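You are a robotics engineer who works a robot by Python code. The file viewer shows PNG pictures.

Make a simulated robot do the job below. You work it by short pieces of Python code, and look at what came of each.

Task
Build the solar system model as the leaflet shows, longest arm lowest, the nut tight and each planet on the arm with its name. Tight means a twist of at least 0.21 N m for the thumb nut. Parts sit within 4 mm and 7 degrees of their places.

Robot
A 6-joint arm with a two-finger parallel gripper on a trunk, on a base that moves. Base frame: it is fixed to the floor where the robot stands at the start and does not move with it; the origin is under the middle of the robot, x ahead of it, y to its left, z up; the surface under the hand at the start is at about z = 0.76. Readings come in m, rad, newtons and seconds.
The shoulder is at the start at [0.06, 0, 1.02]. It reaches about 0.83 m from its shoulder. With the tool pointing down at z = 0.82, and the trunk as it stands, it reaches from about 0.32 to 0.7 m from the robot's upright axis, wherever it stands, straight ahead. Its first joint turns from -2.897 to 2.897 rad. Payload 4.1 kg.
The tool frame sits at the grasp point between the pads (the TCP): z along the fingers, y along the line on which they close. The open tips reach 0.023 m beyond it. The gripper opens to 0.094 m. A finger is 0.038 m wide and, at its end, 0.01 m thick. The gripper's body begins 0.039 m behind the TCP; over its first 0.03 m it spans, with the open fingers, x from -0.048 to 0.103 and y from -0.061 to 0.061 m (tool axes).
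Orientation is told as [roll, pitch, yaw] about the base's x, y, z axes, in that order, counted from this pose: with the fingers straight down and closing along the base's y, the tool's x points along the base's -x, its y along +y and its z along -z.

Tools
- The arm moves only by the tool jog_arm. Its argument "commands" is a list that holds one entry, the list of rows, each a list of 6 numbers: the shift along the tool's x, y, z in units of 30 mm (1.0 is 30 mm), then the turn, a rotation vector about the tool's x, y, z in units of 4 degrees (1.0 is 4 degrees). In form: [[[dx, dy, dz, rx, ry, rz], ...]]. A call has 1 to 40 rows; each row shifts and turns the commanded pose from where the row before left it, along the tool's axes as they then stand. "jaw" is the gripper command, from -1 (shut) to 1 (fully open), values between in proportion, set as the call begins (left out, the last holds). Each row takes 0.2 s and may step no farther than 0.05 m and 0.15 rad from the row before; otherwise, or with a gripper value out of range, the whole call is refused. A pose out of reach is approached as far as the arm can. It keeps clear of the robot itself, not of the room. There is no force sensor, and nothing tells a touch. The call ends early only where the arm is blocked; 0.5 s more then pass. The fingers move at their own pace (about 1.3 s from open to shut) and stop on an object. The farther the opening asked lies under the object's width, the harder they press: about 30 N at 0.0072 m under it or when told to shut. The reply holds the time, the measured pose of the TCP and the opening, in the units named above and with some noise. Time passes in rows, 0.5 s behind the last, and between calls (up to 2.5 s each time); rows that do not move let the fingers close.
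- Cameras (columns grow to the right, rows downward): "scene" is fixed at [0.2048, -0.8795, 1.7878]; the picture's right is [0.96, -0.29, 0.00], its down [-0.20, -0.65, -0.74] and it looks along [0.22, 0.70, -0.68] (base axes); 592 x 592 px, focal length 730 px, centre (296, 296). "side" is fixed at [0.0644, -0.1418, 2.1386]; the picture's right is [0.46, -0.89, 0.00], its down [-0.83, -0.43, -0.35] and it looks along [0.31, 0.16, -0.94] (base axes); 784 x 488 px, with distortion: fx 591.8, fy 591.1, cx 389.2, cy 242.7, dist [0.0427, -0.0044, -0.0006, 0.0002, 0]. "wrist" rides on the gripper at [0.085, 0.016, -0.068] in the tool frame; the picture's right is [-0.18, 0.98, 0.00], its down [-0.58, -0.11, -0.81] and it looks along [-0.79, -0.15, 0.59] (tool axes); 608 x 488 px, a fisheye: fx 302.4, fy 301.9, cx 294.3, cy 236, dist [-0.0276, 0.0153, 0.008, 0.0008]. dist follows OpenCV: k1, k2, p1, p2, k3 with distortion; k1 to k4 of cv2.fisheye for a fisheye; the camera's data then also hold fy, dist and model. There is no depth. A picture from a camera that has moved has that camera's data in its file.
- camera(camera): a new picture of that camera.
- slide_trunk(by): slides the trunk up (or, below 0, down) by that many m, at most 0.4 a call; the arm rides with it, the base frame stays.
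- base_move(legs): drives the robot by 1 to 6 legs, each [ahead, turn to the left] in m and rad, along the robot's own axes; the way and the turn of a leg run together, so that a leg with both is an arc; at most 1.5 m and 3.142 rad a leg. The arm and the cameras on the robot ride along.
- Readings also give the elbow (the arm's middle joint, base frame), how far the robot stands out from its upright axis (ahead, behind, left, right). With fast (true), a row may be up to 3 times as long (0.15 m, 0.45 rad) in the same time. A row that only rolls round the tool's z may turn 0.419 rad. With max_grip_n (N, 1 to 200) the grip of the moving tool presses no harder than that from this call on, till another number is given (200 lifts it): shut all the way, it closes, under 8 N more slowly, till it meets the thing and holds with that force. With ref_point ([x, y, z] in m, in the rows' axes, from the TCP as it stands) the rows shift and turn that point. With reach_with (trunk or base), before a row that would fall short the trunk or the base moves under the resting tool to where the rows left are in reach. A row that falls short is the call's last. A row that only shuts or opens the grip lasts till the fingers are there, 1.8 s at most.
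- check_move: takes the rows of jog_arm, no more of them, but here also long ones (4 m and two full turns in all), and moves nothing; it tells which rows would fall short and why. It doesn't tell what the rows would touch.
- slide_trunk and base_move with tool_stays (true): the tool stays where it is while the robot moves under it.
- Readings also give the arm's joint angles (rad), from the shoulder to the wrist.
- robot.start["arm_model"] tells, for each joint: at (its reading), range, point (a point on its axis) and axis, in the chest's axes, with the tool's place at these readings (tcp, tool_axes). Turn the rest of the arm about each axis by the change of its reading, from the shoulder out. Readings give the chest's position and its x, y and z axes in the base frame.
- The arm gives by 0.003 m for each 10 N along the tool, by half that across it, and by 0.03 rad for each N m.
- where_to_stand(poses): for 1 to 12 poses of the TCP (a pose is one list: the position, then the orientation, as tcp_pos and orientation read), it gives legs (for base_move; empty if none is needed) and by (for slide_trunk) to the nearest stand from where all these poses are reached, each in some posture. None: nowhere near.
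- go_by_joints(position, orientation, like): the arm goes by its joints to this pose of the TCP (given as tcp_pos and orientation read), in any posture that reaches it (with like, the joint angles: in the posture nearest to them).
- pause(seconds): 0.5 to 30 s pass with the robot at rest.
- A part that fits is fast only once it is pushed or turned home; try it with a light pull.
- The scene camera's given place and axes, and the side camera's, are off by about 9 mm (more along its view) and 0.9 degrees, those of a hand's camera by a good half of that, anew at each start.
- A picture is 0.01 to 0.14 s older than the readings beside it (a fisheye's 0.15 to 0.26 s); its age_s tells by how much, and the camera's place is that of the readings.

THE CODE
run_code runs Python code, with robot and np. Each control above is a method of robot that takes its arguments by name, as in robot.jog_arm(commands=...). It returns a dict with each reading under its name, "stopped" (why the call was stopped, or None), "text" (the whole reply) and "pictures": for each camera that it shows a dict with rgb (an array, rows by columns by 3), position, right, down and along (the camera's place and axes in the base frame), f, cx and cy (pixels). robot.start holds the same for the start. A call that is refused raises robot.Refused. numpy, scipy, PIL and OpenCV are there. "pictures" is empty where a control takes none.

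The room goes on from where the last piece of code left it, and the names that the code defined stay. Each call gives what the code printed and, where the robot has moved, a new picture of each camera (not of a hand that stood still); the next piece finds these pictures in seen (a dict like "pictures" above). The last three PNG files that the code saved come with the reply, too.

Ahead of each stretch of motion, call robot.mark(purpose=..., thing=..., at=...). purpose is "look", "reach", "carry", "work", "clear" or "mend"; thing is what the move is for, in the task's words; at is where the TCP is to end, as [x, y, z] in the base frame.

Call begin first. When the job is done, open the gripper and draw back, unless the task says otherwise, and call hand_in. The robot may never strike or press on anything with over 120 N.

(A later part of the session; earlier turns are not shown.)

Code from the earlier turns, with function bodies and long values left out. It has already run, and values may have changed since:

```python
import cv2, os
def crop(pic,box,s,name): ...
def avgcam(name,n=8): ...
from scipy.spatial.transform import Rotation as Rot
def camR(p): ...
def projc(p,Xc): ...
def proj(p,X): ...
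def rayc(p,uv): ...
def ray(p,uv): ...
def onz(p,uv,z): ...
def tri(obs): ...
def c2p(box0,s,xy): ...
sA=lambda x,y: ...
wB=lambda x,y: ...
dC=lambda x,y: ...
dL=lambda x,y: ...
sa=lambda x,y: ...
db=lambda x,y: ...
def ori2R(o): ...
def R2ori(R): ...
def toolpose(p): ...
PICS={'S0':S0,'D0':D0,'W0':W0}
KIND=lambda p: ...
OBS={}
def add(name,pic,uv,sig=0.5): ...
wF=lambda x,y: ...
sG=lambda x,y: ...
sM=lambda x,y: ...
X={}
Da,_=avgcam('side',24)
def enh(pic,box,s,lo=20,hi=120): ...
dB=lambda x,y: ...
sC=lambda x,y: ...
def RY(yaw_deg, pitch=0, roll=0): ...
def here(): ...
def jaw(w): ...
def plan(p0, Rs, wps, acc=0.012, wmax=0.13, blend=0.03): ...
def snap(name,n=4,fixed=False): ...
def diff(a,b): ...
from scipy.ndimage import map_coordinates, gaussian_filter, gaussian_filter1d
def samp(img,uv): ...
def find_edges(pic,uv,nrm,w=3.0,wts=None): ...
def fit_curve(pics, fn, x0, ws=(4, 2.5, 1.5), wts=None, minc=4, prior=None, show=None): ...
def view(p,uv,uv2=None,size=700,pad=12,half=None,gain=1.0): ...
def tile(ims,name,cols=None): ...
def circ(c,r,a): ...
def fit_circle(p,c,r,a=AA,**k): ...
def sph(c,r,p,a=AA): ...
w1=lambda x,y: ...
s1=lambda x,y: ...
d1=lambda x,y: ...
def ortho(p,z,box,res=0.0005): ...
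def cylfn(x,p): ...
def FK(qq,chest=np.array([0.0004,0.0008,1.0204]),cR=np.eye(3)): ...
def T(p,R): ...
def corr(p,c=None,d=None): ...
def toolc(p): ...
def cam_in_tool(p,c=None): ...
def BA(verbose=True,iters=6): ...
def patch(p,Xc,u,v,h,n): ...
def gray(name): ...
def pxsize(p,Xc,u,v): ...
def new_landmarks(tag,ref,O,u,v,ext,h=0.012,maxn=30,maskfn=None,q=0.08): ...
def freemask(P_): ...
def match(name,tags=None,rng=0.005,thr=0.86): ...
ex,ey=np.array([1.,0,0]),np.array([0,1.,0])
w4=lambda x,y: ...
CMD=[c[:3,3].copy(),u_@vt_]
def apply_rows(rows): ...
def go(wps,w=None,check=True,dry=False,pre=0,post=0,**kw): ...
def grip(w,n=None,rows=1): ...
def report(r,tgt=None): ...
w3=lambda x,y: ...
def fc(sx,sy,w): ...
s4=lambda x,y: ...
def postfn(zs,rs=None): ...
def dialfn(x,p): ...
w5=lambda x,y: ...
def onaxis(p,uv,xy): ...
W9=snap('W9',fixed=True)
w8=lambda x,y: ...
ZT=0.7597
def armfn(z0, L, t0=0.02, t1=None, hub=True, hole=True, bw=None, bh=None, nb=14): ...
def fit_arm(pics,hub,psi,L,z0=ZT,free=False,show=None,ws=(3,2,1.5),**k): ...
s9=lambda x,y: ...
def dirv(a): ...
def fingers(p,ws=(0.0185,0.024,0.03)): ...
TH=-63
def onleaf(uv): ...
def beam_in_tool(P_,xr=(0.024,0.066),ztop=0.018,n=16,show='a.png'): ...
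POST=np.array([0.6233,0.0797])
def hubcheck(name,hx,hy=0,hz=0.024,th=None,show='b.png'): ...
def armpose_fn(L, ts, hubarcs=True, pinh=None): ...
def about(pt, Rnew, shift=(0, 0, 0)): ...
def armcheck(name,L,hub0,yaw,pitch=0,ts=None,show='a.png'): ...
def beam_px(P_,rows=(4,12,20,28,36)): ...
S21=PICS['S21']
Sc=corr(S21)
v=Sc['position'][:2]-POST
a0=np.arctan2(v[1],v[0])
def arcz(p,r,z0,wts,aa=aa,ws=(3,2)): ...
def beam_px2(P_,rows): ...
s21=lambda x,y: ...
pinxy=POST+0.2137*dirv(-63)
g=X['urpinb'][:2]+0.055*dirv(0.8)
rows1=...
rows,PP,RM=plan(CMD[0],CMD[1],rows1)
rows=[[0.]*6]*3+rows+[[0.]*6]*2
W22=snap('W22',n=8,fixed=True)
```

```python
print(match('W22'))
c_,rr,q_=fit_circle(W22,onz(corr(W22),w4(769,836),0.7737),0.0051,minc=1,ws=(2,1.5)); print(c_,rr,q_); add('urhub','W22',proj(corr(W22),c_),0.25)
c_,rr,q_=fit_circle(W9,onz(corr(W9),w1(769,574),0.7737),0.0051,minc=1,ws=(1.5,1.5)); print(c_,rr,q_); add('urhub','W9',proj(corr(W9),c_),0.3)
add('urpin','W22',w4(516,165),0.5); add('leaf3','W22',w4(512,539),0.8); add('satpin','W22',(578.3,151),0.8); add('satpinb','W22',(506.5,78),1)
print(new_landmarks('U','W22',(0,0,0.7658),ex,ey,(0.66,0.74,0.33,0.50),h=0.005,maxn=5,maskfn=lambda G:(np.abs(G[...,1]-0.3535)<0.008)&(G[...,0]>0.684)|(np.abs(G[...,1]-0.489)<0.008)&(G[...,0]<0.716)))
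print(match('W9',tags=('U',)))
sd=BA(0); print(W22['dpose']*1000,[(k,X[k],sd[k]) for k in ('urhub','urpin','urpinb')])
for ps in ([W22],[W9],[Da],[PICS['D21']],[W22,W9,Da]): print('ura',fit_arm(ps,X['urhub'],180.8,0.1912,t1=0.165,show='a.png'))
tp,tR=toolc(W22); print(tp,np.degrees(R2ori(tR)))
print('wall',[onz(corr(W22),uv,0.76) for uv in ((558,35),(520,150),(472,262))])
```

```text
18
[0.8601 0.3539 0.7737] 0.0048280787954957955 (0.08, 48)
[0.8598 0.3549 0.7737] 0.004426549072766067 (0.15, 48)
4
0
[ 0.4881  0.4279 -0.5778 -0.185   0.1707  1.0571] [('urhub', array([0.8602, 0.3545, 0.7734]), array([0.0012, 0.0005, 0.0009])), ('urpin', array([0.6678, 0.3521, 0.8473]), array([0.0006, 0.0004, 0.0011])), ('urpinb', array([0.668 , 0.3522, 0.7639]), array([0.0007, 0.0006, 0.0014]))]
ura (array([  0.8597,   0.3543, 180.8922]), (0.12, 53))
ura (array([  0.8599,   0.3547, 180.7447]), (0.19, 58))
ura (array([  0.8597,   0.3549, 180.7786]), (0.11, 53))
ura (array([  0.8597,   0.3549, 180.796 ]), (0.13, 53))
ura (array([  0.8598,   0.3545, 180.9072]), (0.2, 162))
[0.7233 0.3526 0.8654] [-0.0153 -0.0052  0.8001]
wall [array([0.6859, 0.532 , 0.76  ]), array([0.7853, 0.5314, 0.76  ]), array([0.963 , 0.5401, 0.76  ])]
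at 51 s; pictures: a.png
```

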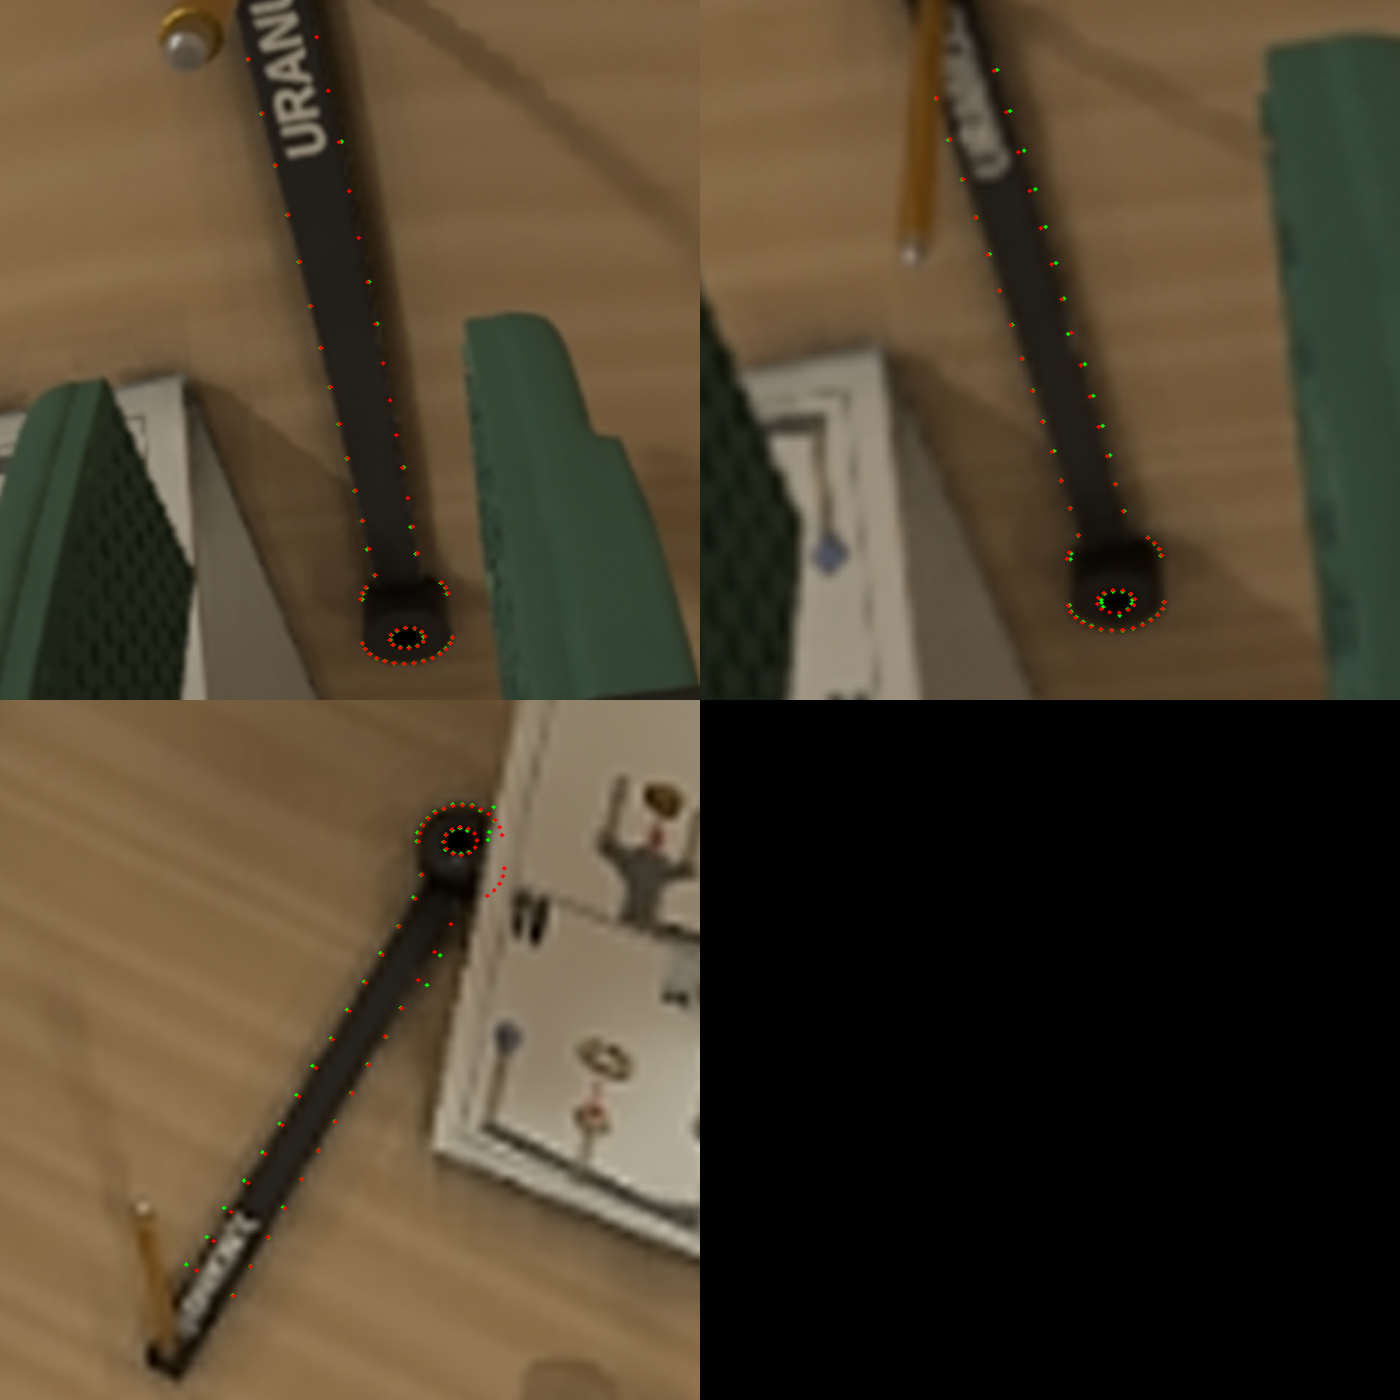

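```python
URA=dict(hub=np.array([0.8598,0.3545]),psi=180.8,L=0.192)
g2=(0.7234,0.3531)
r=go([((*g2,0.798),RY(0.8),0.02)])
if here()[0][2]<0.802:
    r=go([((*g2,0.783),None,0.006)],post=2)
W23=snap('W23',n=6,fixed=True); crop(W23,(0,0,608,330),2.5,'a.png')
```

```text
t 52.3 pos [0.7226 0.3525 0.7981] ori [0.03 0.03 0.66] open 0.0397 | err mm [-0.75 -0.59  0.06] deg [ 0.02  0.03 -0.14] q [0.175, 1.18, 0.0, 0.89, 0.0, 1.068, 0.401] chest z 1.0193
t 53.3 pos [0.7236 0.3523 0.7829] ori [0.01 0.03 0.76] open 0.0397 | err mm [ 0.17 -0.76 -0.14] deg [ 0.01  0.03 -0.04] q [0.175, 1.208, 0.0, 0.881, 0.0, 1.051, 0.401] chest z 1.0193
at 53 s; pictures: scene, wrist, side, a.png
```

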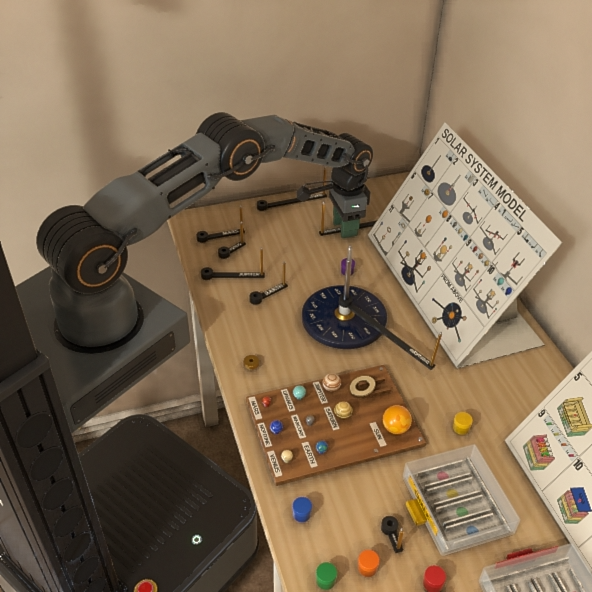

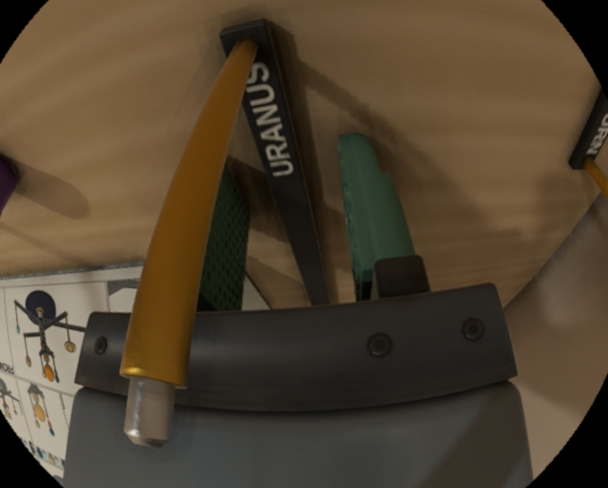

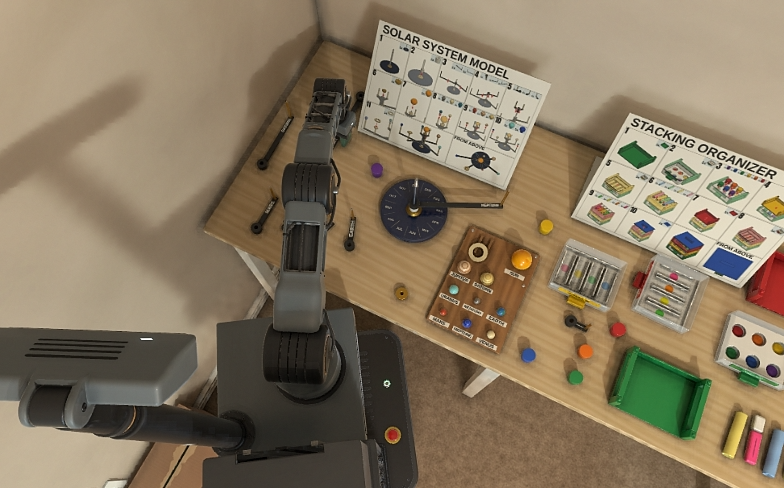

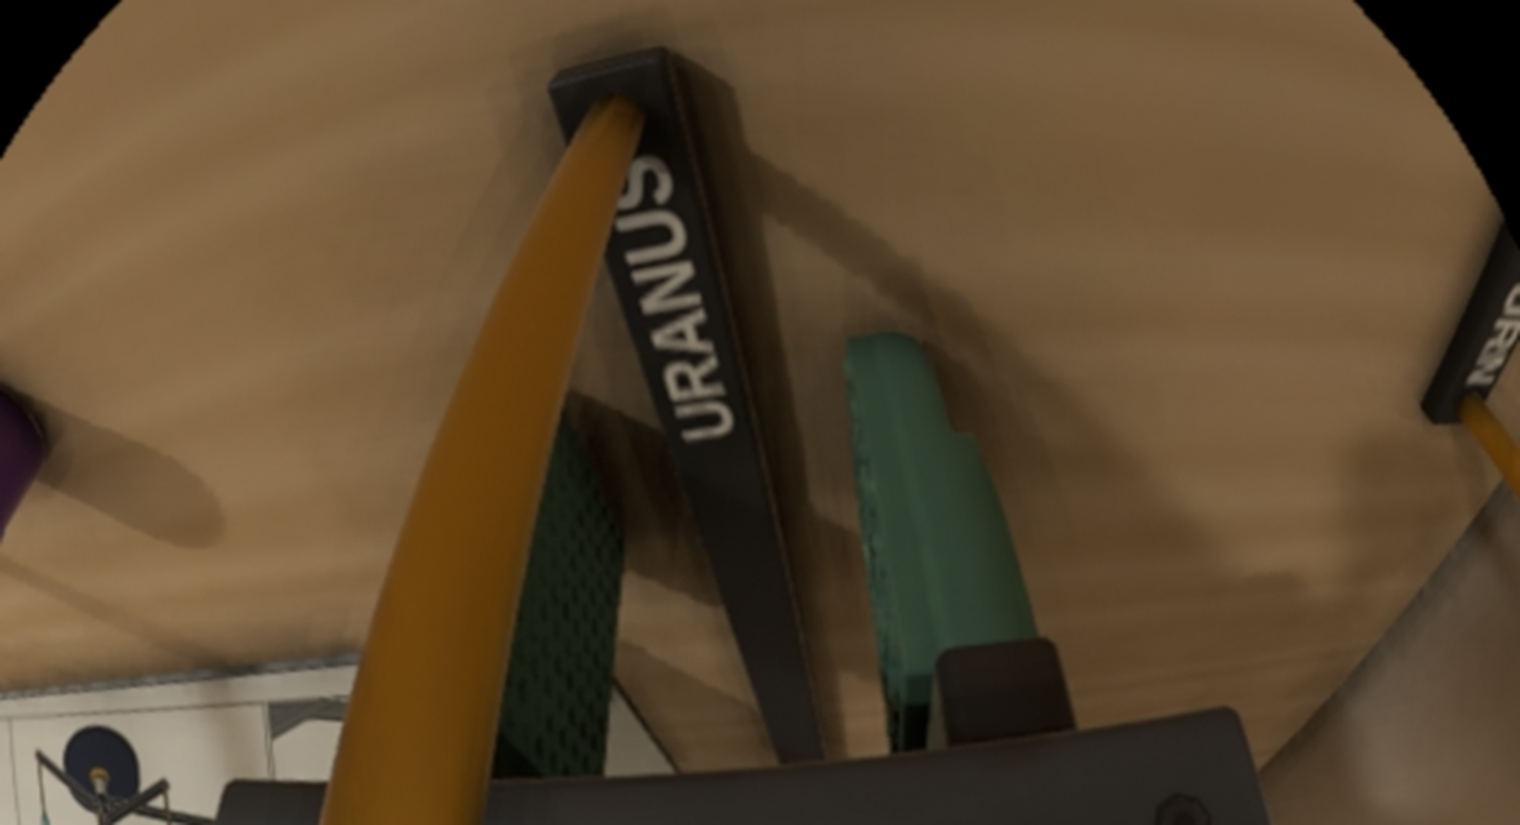

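```python
add('urpin','W23',(150,441),2.0); add('satpinb','W23',w1(1470,402),1)
print(match('W23')); sd=BA(0); tp,tR=toolc(W23); print(tp,np.degrees(R2ori(tR)),X['urpin'],X['urhub'])
tile([view(W23,[[150,410]],half=60)],'b.png')
r=go([(CMD[0]+[0,0,0.0005],None,0.003)],w=0.0,post=4)
W24=snap('W24',n=6,fixed=True); print(match('W24',tags=('L',))); sd=BA(0,3); tp,tR=toolc(W24); print(tp,np.degrees(R2ori(tR)))
print('hub in tool',tR.T@(np.array([*URA['hub'],ZT])-tp),'pin',tR.T@(X['urpin']-tp))
print('side',fit_arm([PICS['D24']],X['urhub'],180.8,0.1912,t1=0.03,nb=3))
```

```text
7
[0.7237 0.3523 0.7835] [-0.0741 -0.0617  0.7775] [0.6678 0.3522 0.8473] [0.8598 0.3544 0.7733]
t 55.3 pos [0.7227 0.3528 0.7839] ori [ 0.01 -0.08  0.74] open 0.0118 | err mm [-0.71 -0.29  0.41] deg [ 0.01 -0.08 -0.06] q [0.175, 1.204, 0.0, 0.888, 0.0, 1.047, 0.401] chest z 1.0193
6
[0.7227 0.3529 0.7839] [-0.0128 -0.0609  0.7682]
hub in tool [-0.1371 -0.0002  0.0244] pin [ 0.0548  0.     -0.0635]
side (array([  0.8595,   0.3549, 181.7165]), (0.14, 31))
at 55 s; pictures: scene, wrist, side, b.png
```

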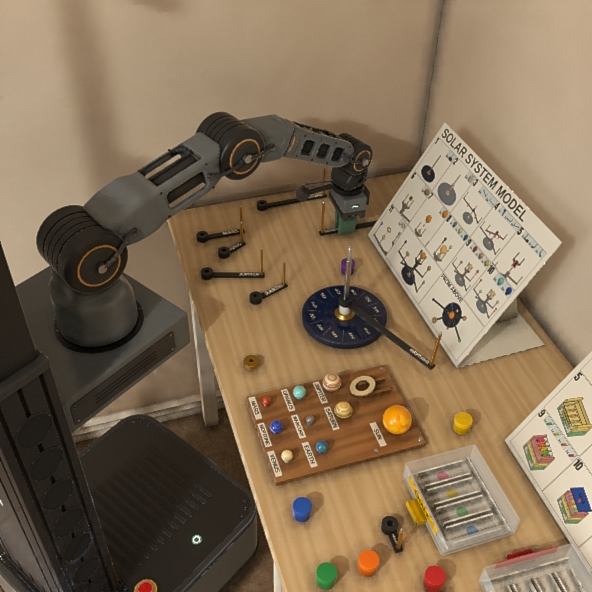

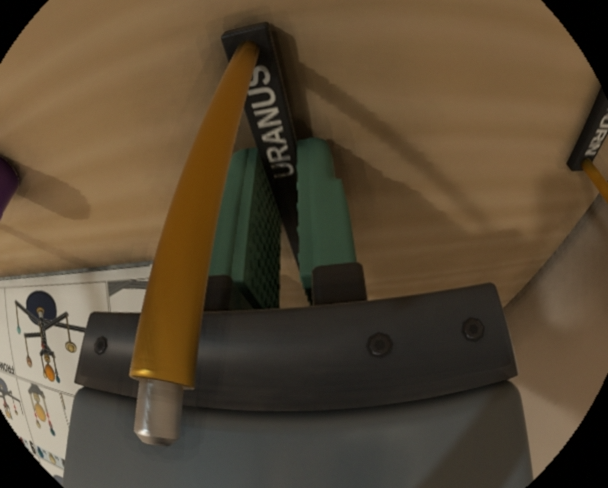

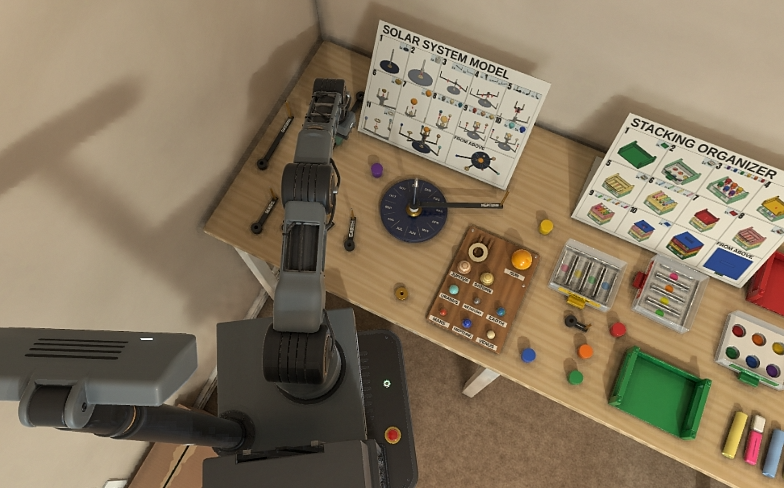

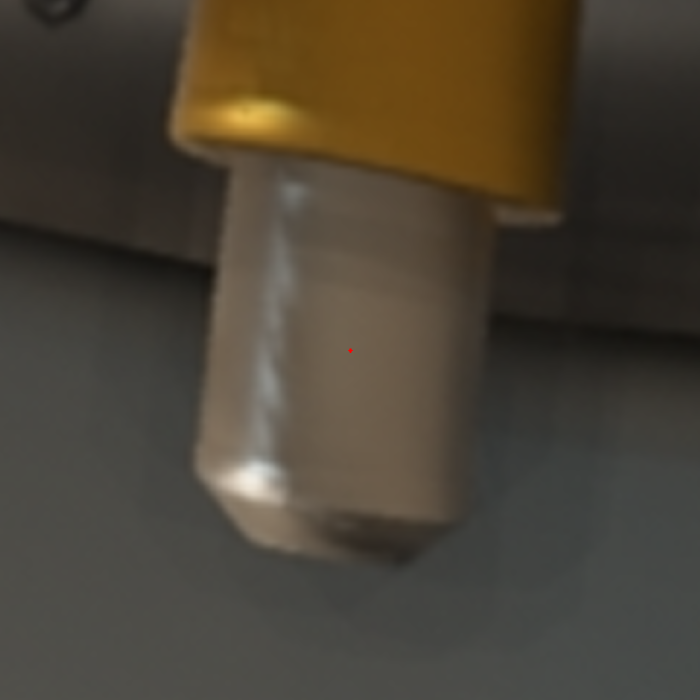

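```python
HUB=np.array([-0.1370,-0.0001,0.0244]); TH=86.9; Rp=RY(TH-180)
g=POST-(Rp@HUB)[:2]; print(g)
robot.mark(purpose='carry',thing='Uranus arm',at=[*g,0.84])
r=go([((0.7234,0.3531,0.83),None,0.02,0.02),((0.675,0.35,0.94),RY(0),0.035,0.03),((0.65,0.29,0.995),RY(-45),0.04,0.04),((*g,0.992),Rp,0.035,0.008),((*g,0.977),None,0.01)],post=3,wmax=0.14)
def pintip(P_):
    a=P_['rgb'].astype(np.float32).mean(2); t=W24['rgb'].astype(np.float32).mean(2)
    gb=lambda I:(I[...,0].astype(np.float32)-I[...,2])/(I.astype(np.float32).sum(2)+30)
    A=gb(W24['rgb'])[355:400,120:210]; B=gb(P_['rgb'])[315:440,70:260]
    C_=cv2.matchTemplate(B,A,cv2.TM_CCOEFF_NORMED); i,j=np.unravel_index(C_.argmax(),C_.shape); return (j-50,i-40,round(float(C_.max()),2))
def blind(name,hubt,L,th,ts,show='a.png'):
    P_=snap(name,n=5,fixed=True); m=match(name,tags=('L','B','D')); BA(0,3); S_=PICS['S'+name[1:]]
    tp,tR=toolc(P_); hb=tp+tR@hubt; print(m,'tool',tp,np.round(np.degrees(R2ori(tR)),2),'hub',hb,'off mm',np.round((hb[:2]-POST)*1000,2))
    fn=armpose_fn(L,ts); x,q=fit_curve([S_],fn,[*hb,np.radians(th)/10,0],wts=(0.6,0.6,0.3),minc=3,ws=(2,1.5),prior=[1,1,0.0001,1,0.0002],show=show)
    print('scene hub',x[:3],np.round(np.degrees(x[3:]*10),2),q,'across mm',round((x[:2]-POST)@np.array([0.917,-0.399])*1000,2),'(from hand',round((hb[:2]-POST)@np.array([0.917,-0.399])*1000,2),')')
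    return P_
W25=blind('W25',HUB,0.192,TH,np.linspace(0.02,0.07,8)); print(pintip(W25)); crop(PICS['S25'],(290,130,420,350),5,'b.png')
```

```text
[0.6308 0.2165]
t 60.2 pos [0.63   0.2182 0.978 ] ori [ -0.05  -0.12 -92.94] open 0.0118 | err mm [-0.81  1.7   0.99] deg [-0.12  0.05  0.16] q [0.353, 0.454, 0.0, 1.618, -0.003, 1.07, 1.859] chest z 1.0193
29 tool [0.6298 0.2184 0.9776] [  0.    -0.15 -92.97] hub [0.6226 0.0815 0.9536] off mm [-0.72  1.79]
scene hub [0.6218 0.0813 0.9536] [86.82  0.  ] (0.19, 37) across mm -1.98 (from hand -1.38 )
(np.int64(-1), np.int64(0), 0.98)
at 60 s; pictures: scene, wrist, side, a.png, b.png
```

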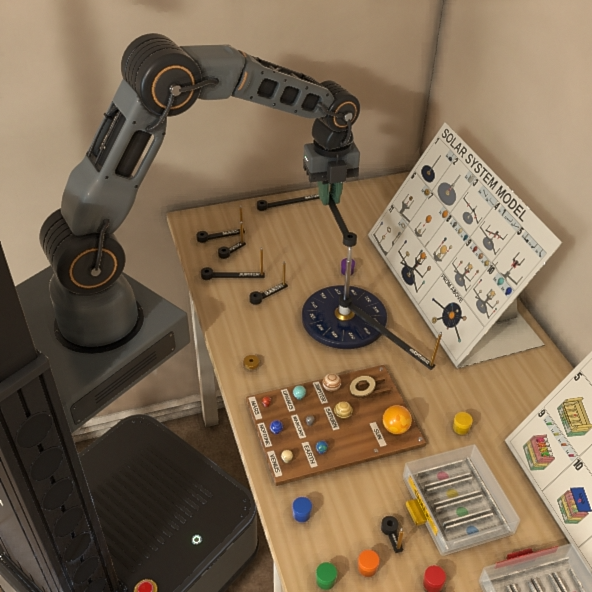

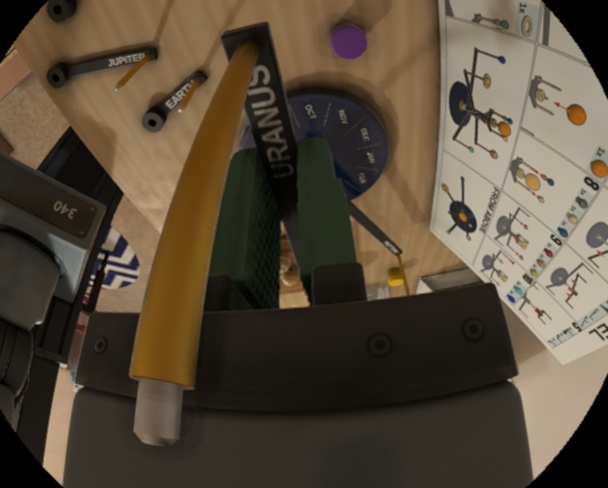

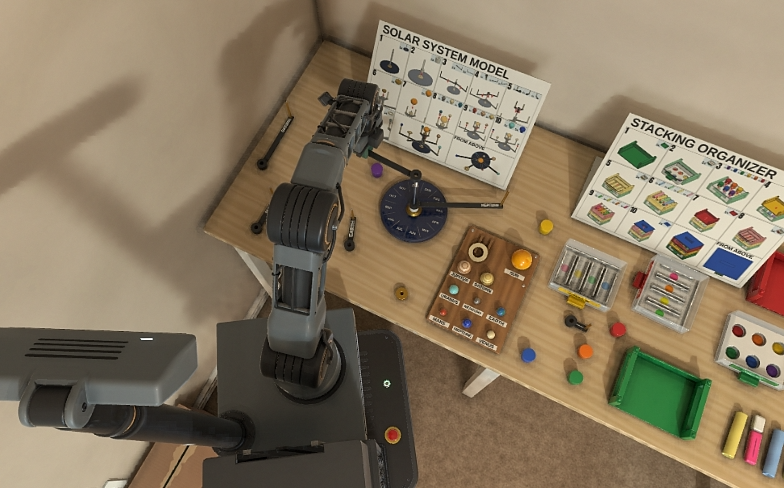

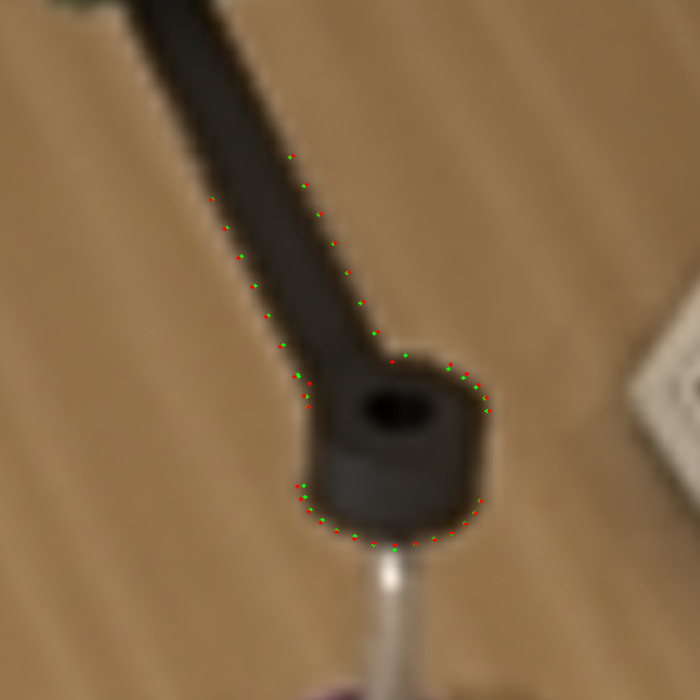

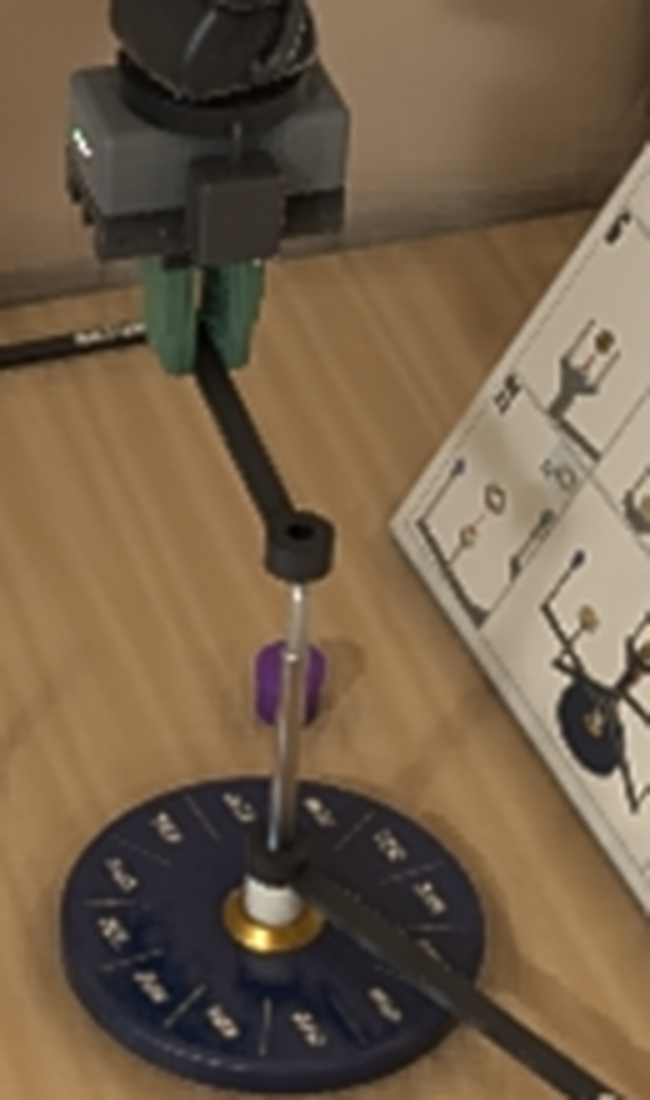

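```python
def twocam(name,hb,L,th,ts,show='a.png'):
    S_,D_=PICS['S'+name[1:]],PICS['D'+name[1:]]; fn=armpose_fn(L,ts)
    x,q=fit_curve([S_,D_],fn,[*hb,np.radians(th)/10,0],wts=(0.6,0.6,0.3),minc=4,ws=(2,1.5),prior=[1,1,1,1,0.0002],show=show)
    print('fixed cams hub',x[:3],np.round(np.degrees(x[3:]*10),2),q,'off mm',np.round((x[:2]-POST)*1000,2)); return x
twocam('W25',(0.6226,0.0815,0.9536),0.192,TH,np.linspace(0.02,0.08,10))
g2=CMD[0][:2]+[0.0010,-0.0011]
r=go([((*g2,0.974),None,0.006,0.001),((*g2,0.941),None,0.007)],post=3)
W26=blind('W26',HUB,0.192,TH,np.linspace(0.02,0.07,8),show='b.png'); print(pintip(W26))
tp,tR=toolc(W26); twocam('W26',tp+tR@HUB,0.192,TH,np.linspace(0.02,0.08,10))
print('dial',fit_curve([PICS['S26'],PICS['D26']],dialfn,[*POST,0.7753,0.0837,0.0195],minc=3))
```

```text
fixed cams hub [0.6226 0.0825 0.9526] [86.99 -0.01] (0.17, 75) off mm [-0.66  2.83]
t 62.1 pos [0.6313 0.2173 0.9426] ori [ -0.01  -0.13 -92.92] open 0.0118 | err mm [-0.54  1.88  1.6 ] deg [-0.13  0.02  0.18] q [0.358, 0.506, 0.0, 1.651, -0.003, 0.984, 1.855] chest z 1.0193
25 tool [0.6312 0.2166 0.9425] [ -0.01  -0.18 -92.95] hub [0.624  0.0797 0.9185] off mm [0.75 0.03]
scene hub [0.6235 0.0793 0.9185] [86.81  0.  ] (0.17, 36) across mm 0.31 (from hand 0.68 )
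(np.int64(0), np.int64(0), 0.98)
fixed cams hub [0.6246 0.0814 0.9166] [86.8 -0. ] (0.15, 74) off mm [1.32 1.72]
dial (array([0.6238, 0.0797, 0.7739, 0.0842, 0.0191]), (0.1, 89))
at 62 s; pictures: scene, wrist, side, b.png, a.png
```

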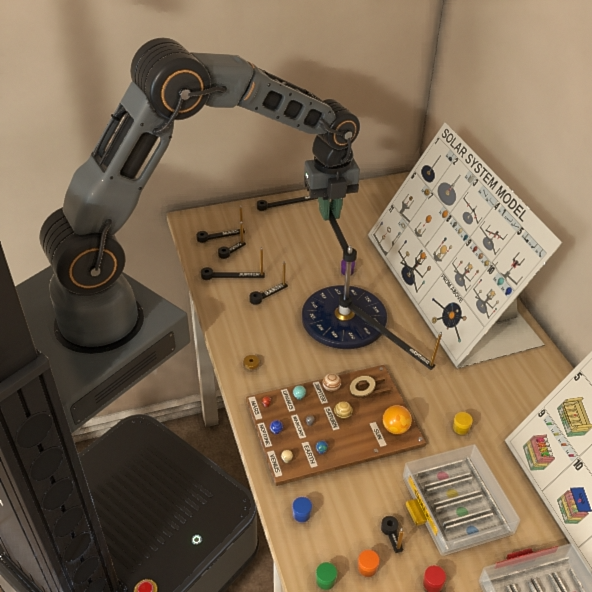

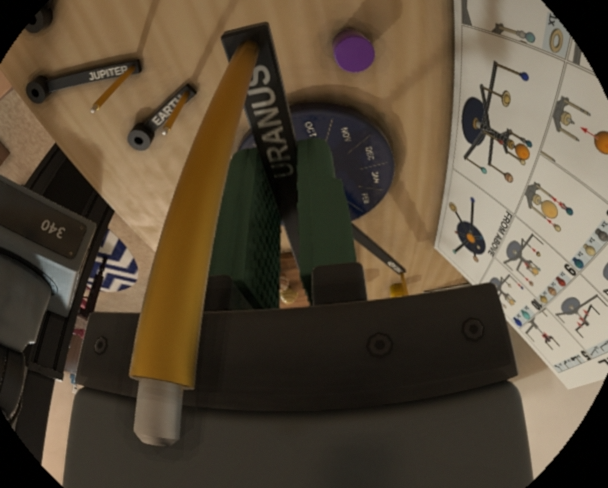

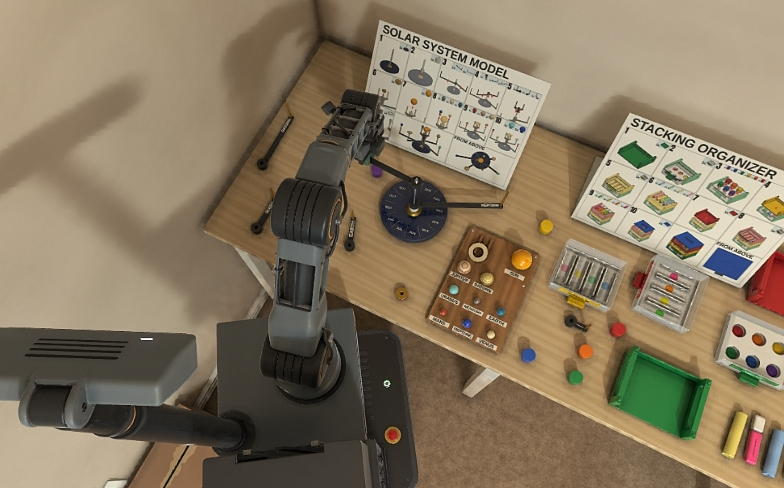

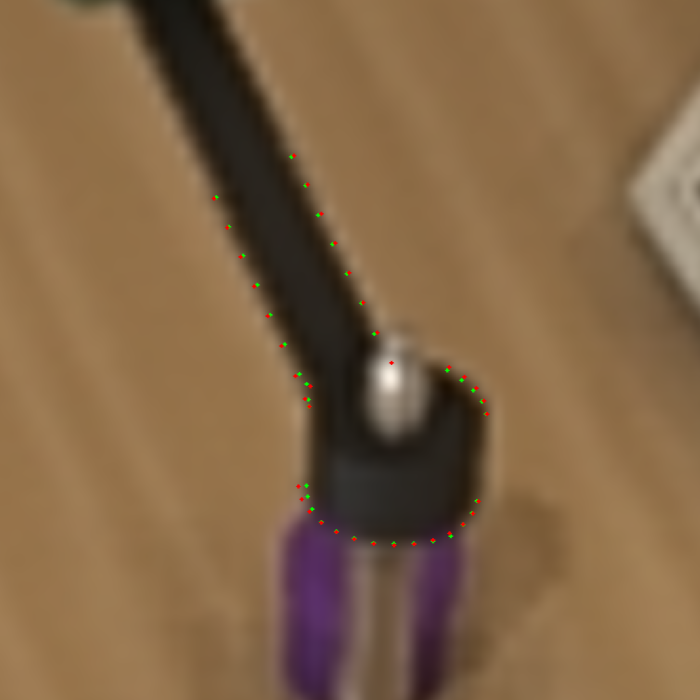

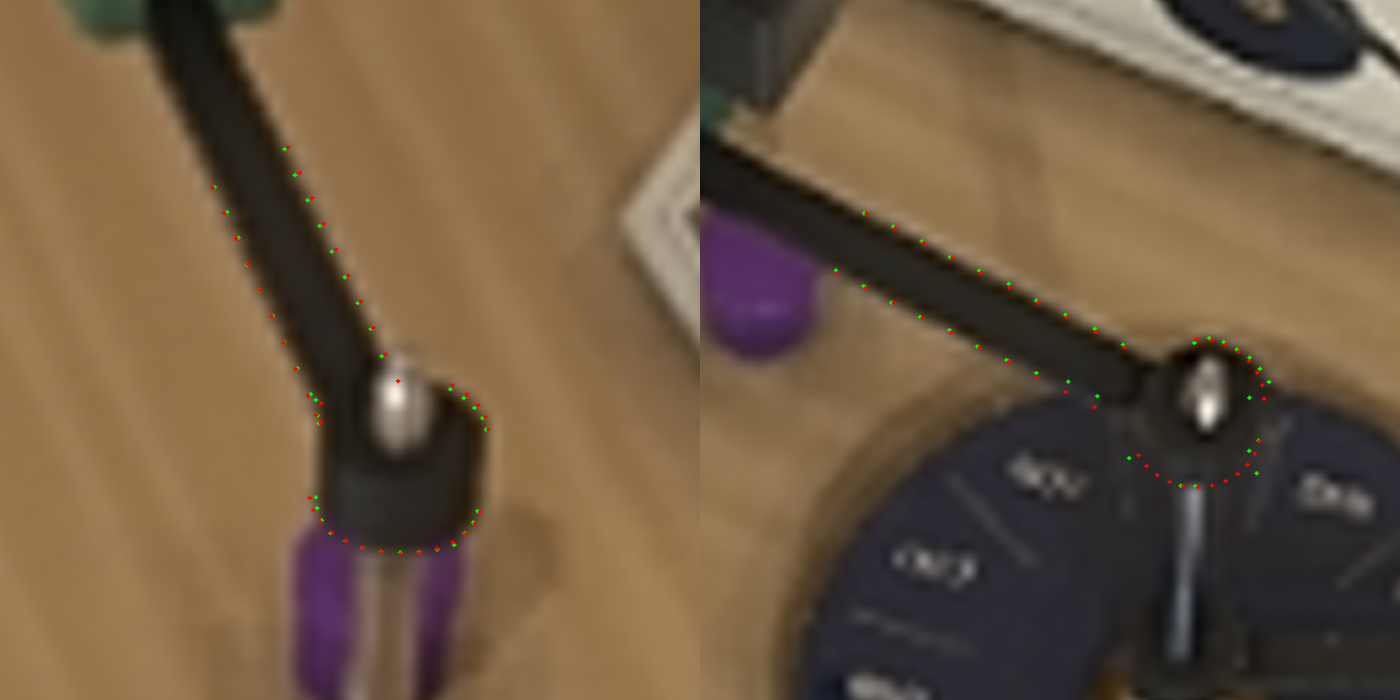

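```python
g2=CMD[0][:2]+[-0.0007,-0.0006]
r=go([((*g2,0.937),None,0.004,0.001),((*g2,0.9285),None,0.003)],post=3)
W27=blind('W27',HUB,0.192,TH,np.linspace(0.02,0.07,8),show='b.png'); print(pintip(W27))
```

```text
t 63.9 pos [0.6306 0.216  0.9301] ori [ -0.04  -0.07 -93.08] open 0.0118 | err mm [-0.51  1.21  1.61] deg [-0.07  0.05  0.02] q [0.358, 0.525, 0.0, 1.663, -0.005, 0.955, 1.857] chest z 1.0192
13 tool [0.6309 0.2156 0.9319] [  0.26  -0.77 -92.93] hub [0.6239 0.0784 0.9093] off mm [ 0.56 -1.27]
scene hub [0.6243 0.0821 0.9093] [87.44  0.  ] (0.16, 36) across mm -0.01 (from hand 1.02 )
(np.int64(-11), np.int64(-17), 0.97)
at 64 s; pictures: scene, wrist, side, b.png
```

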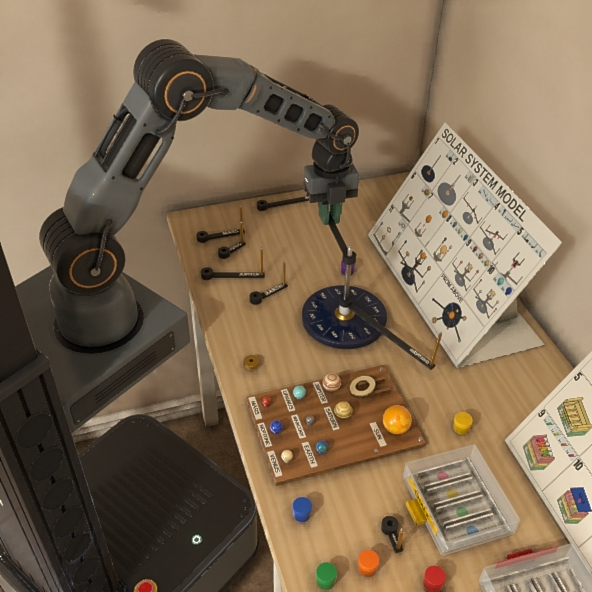

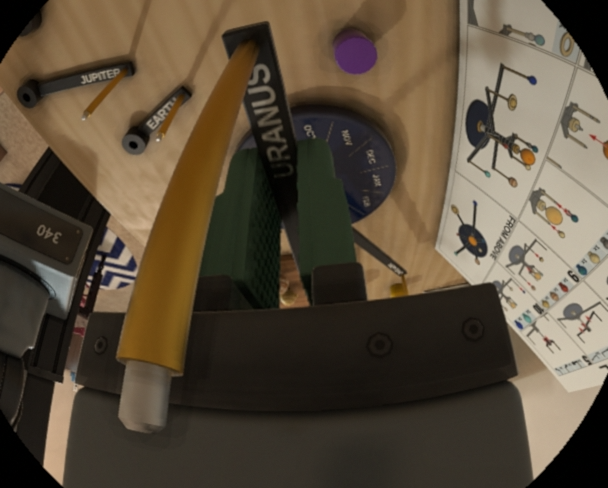

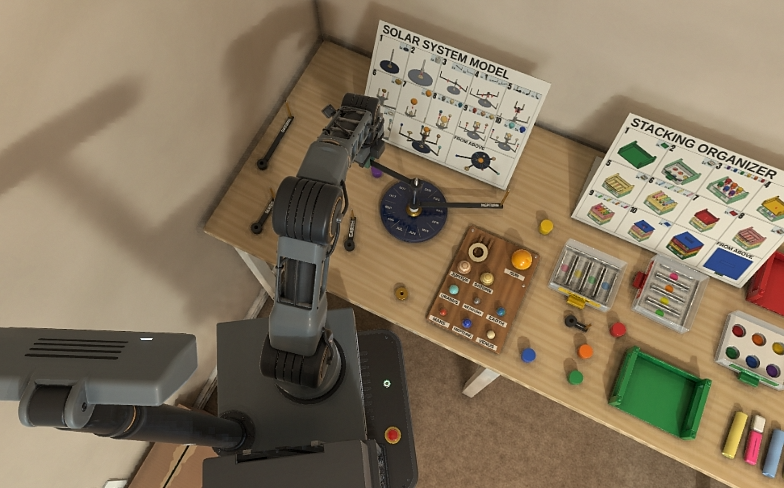

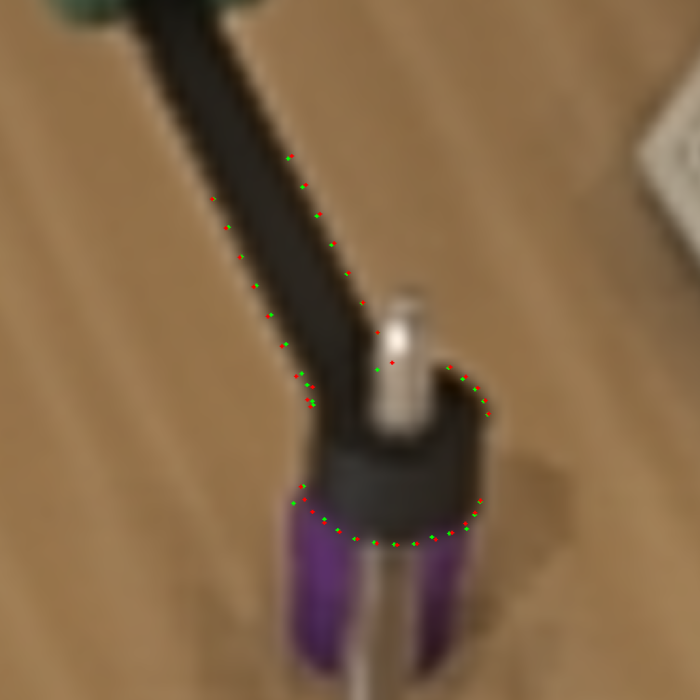

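```python
ct=cam_in_tool(W24)
def pinpx(dl,pt=np.array([0.0548,0,-0.0585]),pv=np.array([0,0,0.021])):
    return proj(ct,pv+Rot.from_euler('y',dl,degrees=True).apply(pt-pv))
for dl in (-2,-1.5,-1,0,1): print(dl,pinpx(dl)-pinpx(0))
print(match('W27',tags=('L','B','D'),rng=0.008)); BA(0); tp,tR=toolc(W27); print(tp,np.degrees(R2ori(tR)),W27['dpose']*1000, W26['dpose']*1000)
g6=W26['rgb'].mean(2).astype(np.uint8); g7=W27['rgb'].mean(2).astype(np.uint8)
q=np.float32([[38,90],[105,72],[140,137],[353,50],[470,120],[470,235],[545,203],[395,268],[45,228],[375,165],[510,185]])
q7,st,er=cv2.calcOpticalFlowPyrLK(g6,g7,q,None,winSize=(21,21),maxLevel=2); print((q7-q).round(1).T)
fn=armpose_fn(0.192,np.linspace(0.02,0.10,12))
for n_,z,pt in (('26',0.9185,0),('27',0.911,1.5)):
    x,q_=fit_curve([PICS['S'+n_],PICS['D'+n_]],fn,[*POST,z,np.radians(TH)/10,np.radians(pt)/10],wts=(0.6,0.6,0.3),minc=4,ws=(2,1.5),show='a.png'); print(x[:3],np.degrees(x[3:]*10),q_)
tile([view(PICS[c+n_],[uv],half=16) for c,uv in (('S',(349,256)),('D',(416,182))) for n_ in ('26','27')],'b.png')
```

```text
-2 [-15.1016 -29.2476]
-1.5 [-11.3121 -21.4123]
-1 [ -7.5239 -13.9292]
0 [0. 0.]
1 [ 7.3859 12.5959]
24
[0.6308 0.2159 0.932 ] [  0.2552  -0.8787 -92.9164] [  0.1549  -0.1449   1.8666 -14.387   -4.4387   2.9324] [-0.046  -0.7525 -0.2783  1.4151 -0.1052 -0.8281]
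[[-8.7 -7.9 -5.3 -3.2  3.8  1.6  4.6  0.8 -4.2  1.2  4.3]
 [ 4.4  3.2  4.2  3.4  3.1  2.5  6.1  1.9  5.1  3.1  4.9]]
[0.6245 0.0813 0.9171] [87.7943 -2.1131] (0.16, 81)
[0.6249 0.0824 0.9078] [84.9825  5.925 ] (0.15, 80)
at 64 s; pictures: a.png, b.png
```

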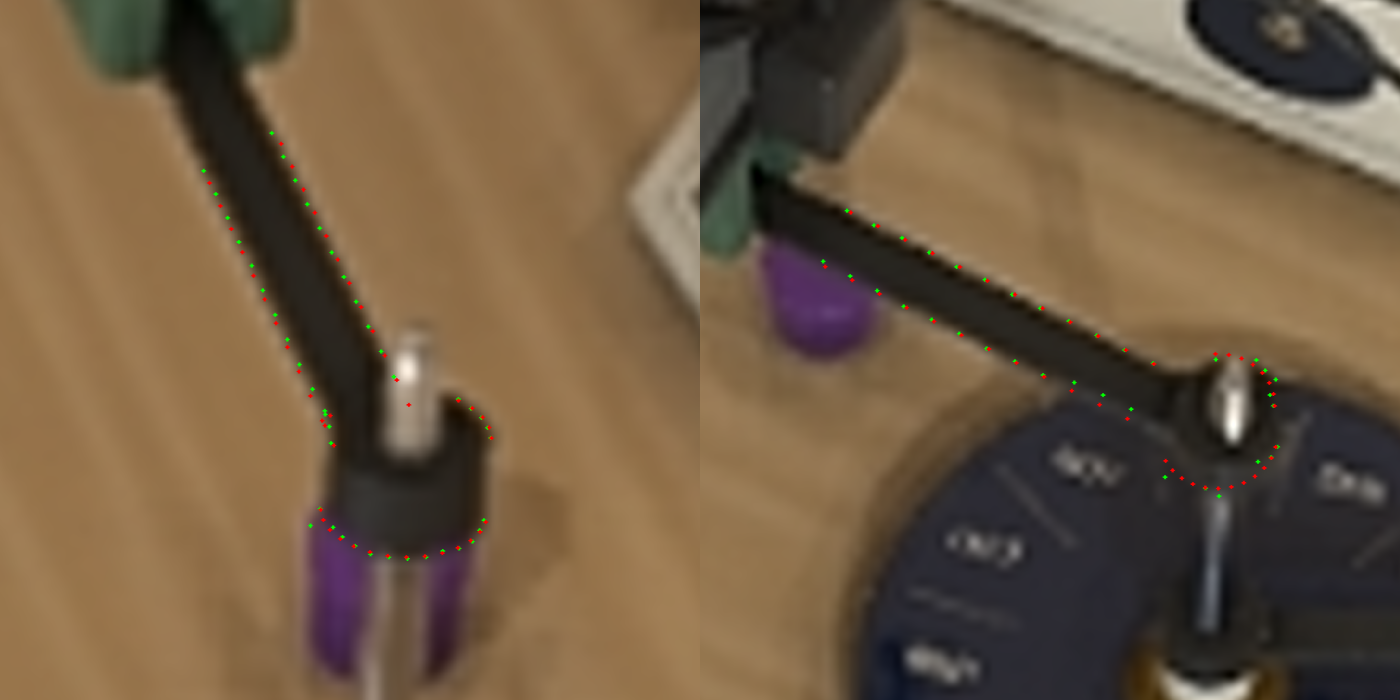

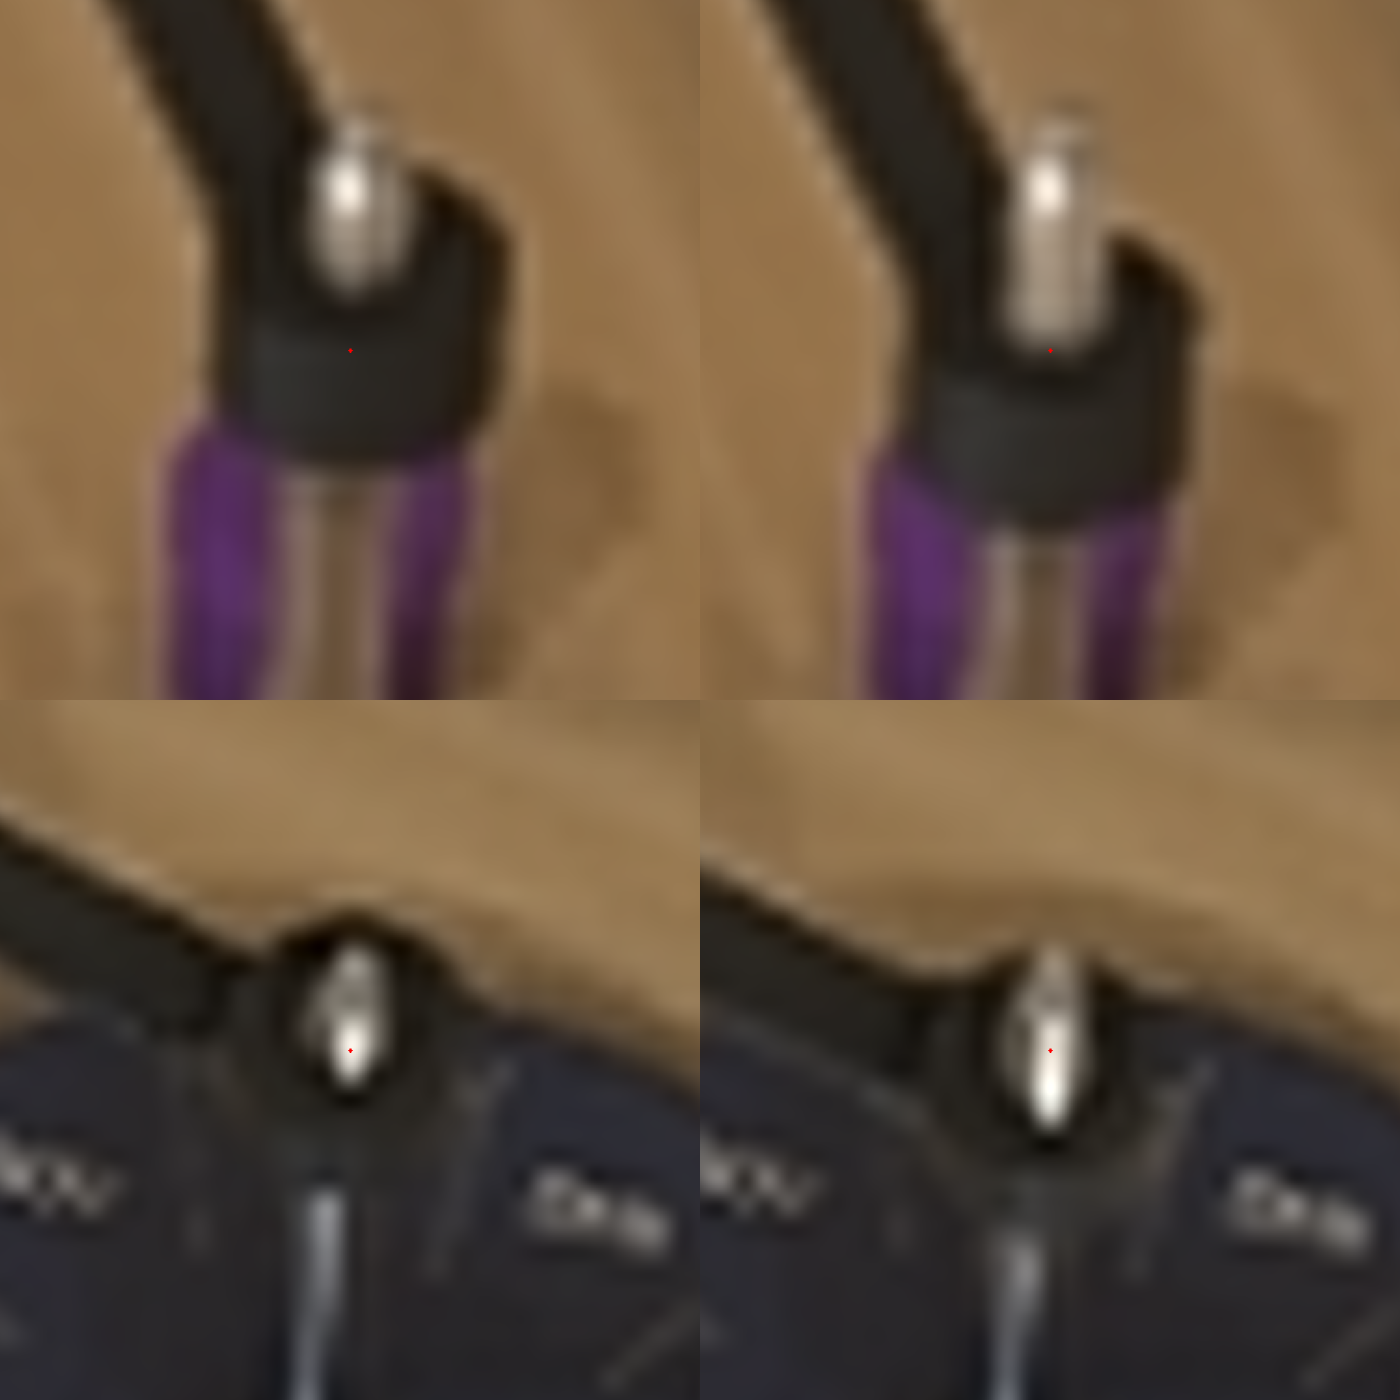

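```python
W27['loose']=True
for k in list(OBS): OBS[k].pop('W27',None)
r=robot.pause(seconds=0.5); report(r,CMD)
W28=blind('W28',HUB,0.192,TH,np.linspace(0.02,0.07,8),show='a.png'); print(pintip(W28),W28['dpose']*1000)
tile([view(PICS['S'+n_],[(349,256)],half=16) for n_ in ('27','28')],'b.png')
```

```text
t 64.4 pos [0.6305 0.216  0.9303] ori [ -0.02   0.02 -93.04] open 0.0118 | err mm [-0.61  1.2   1.78] deg [0.02 0.01 0.06] q [0.36, 0.524, 0.0, 1.663, -0.002, 0.953, 1.854] chest z 1.0193
24 tool [0.6309 0.2161 0.9301] [  0.03  -0.06 -92.94] hub [0.6238 0.0792 0.9058] off mm [ 0.48 -0.49]
scene hub [0.6245 0.0827 0.9058] [86.93  0.  ] (0.16, 35) across mm -0.12 (from hand 0.63 )
(np.int64(-11), np.int64(-17), 0.97) [ 0.4059  0.0616 -0.1803 -1.4164 -0.646   1.665 ]
at 64 s; pictures: scene, wrist, side, a.png, b.png
```

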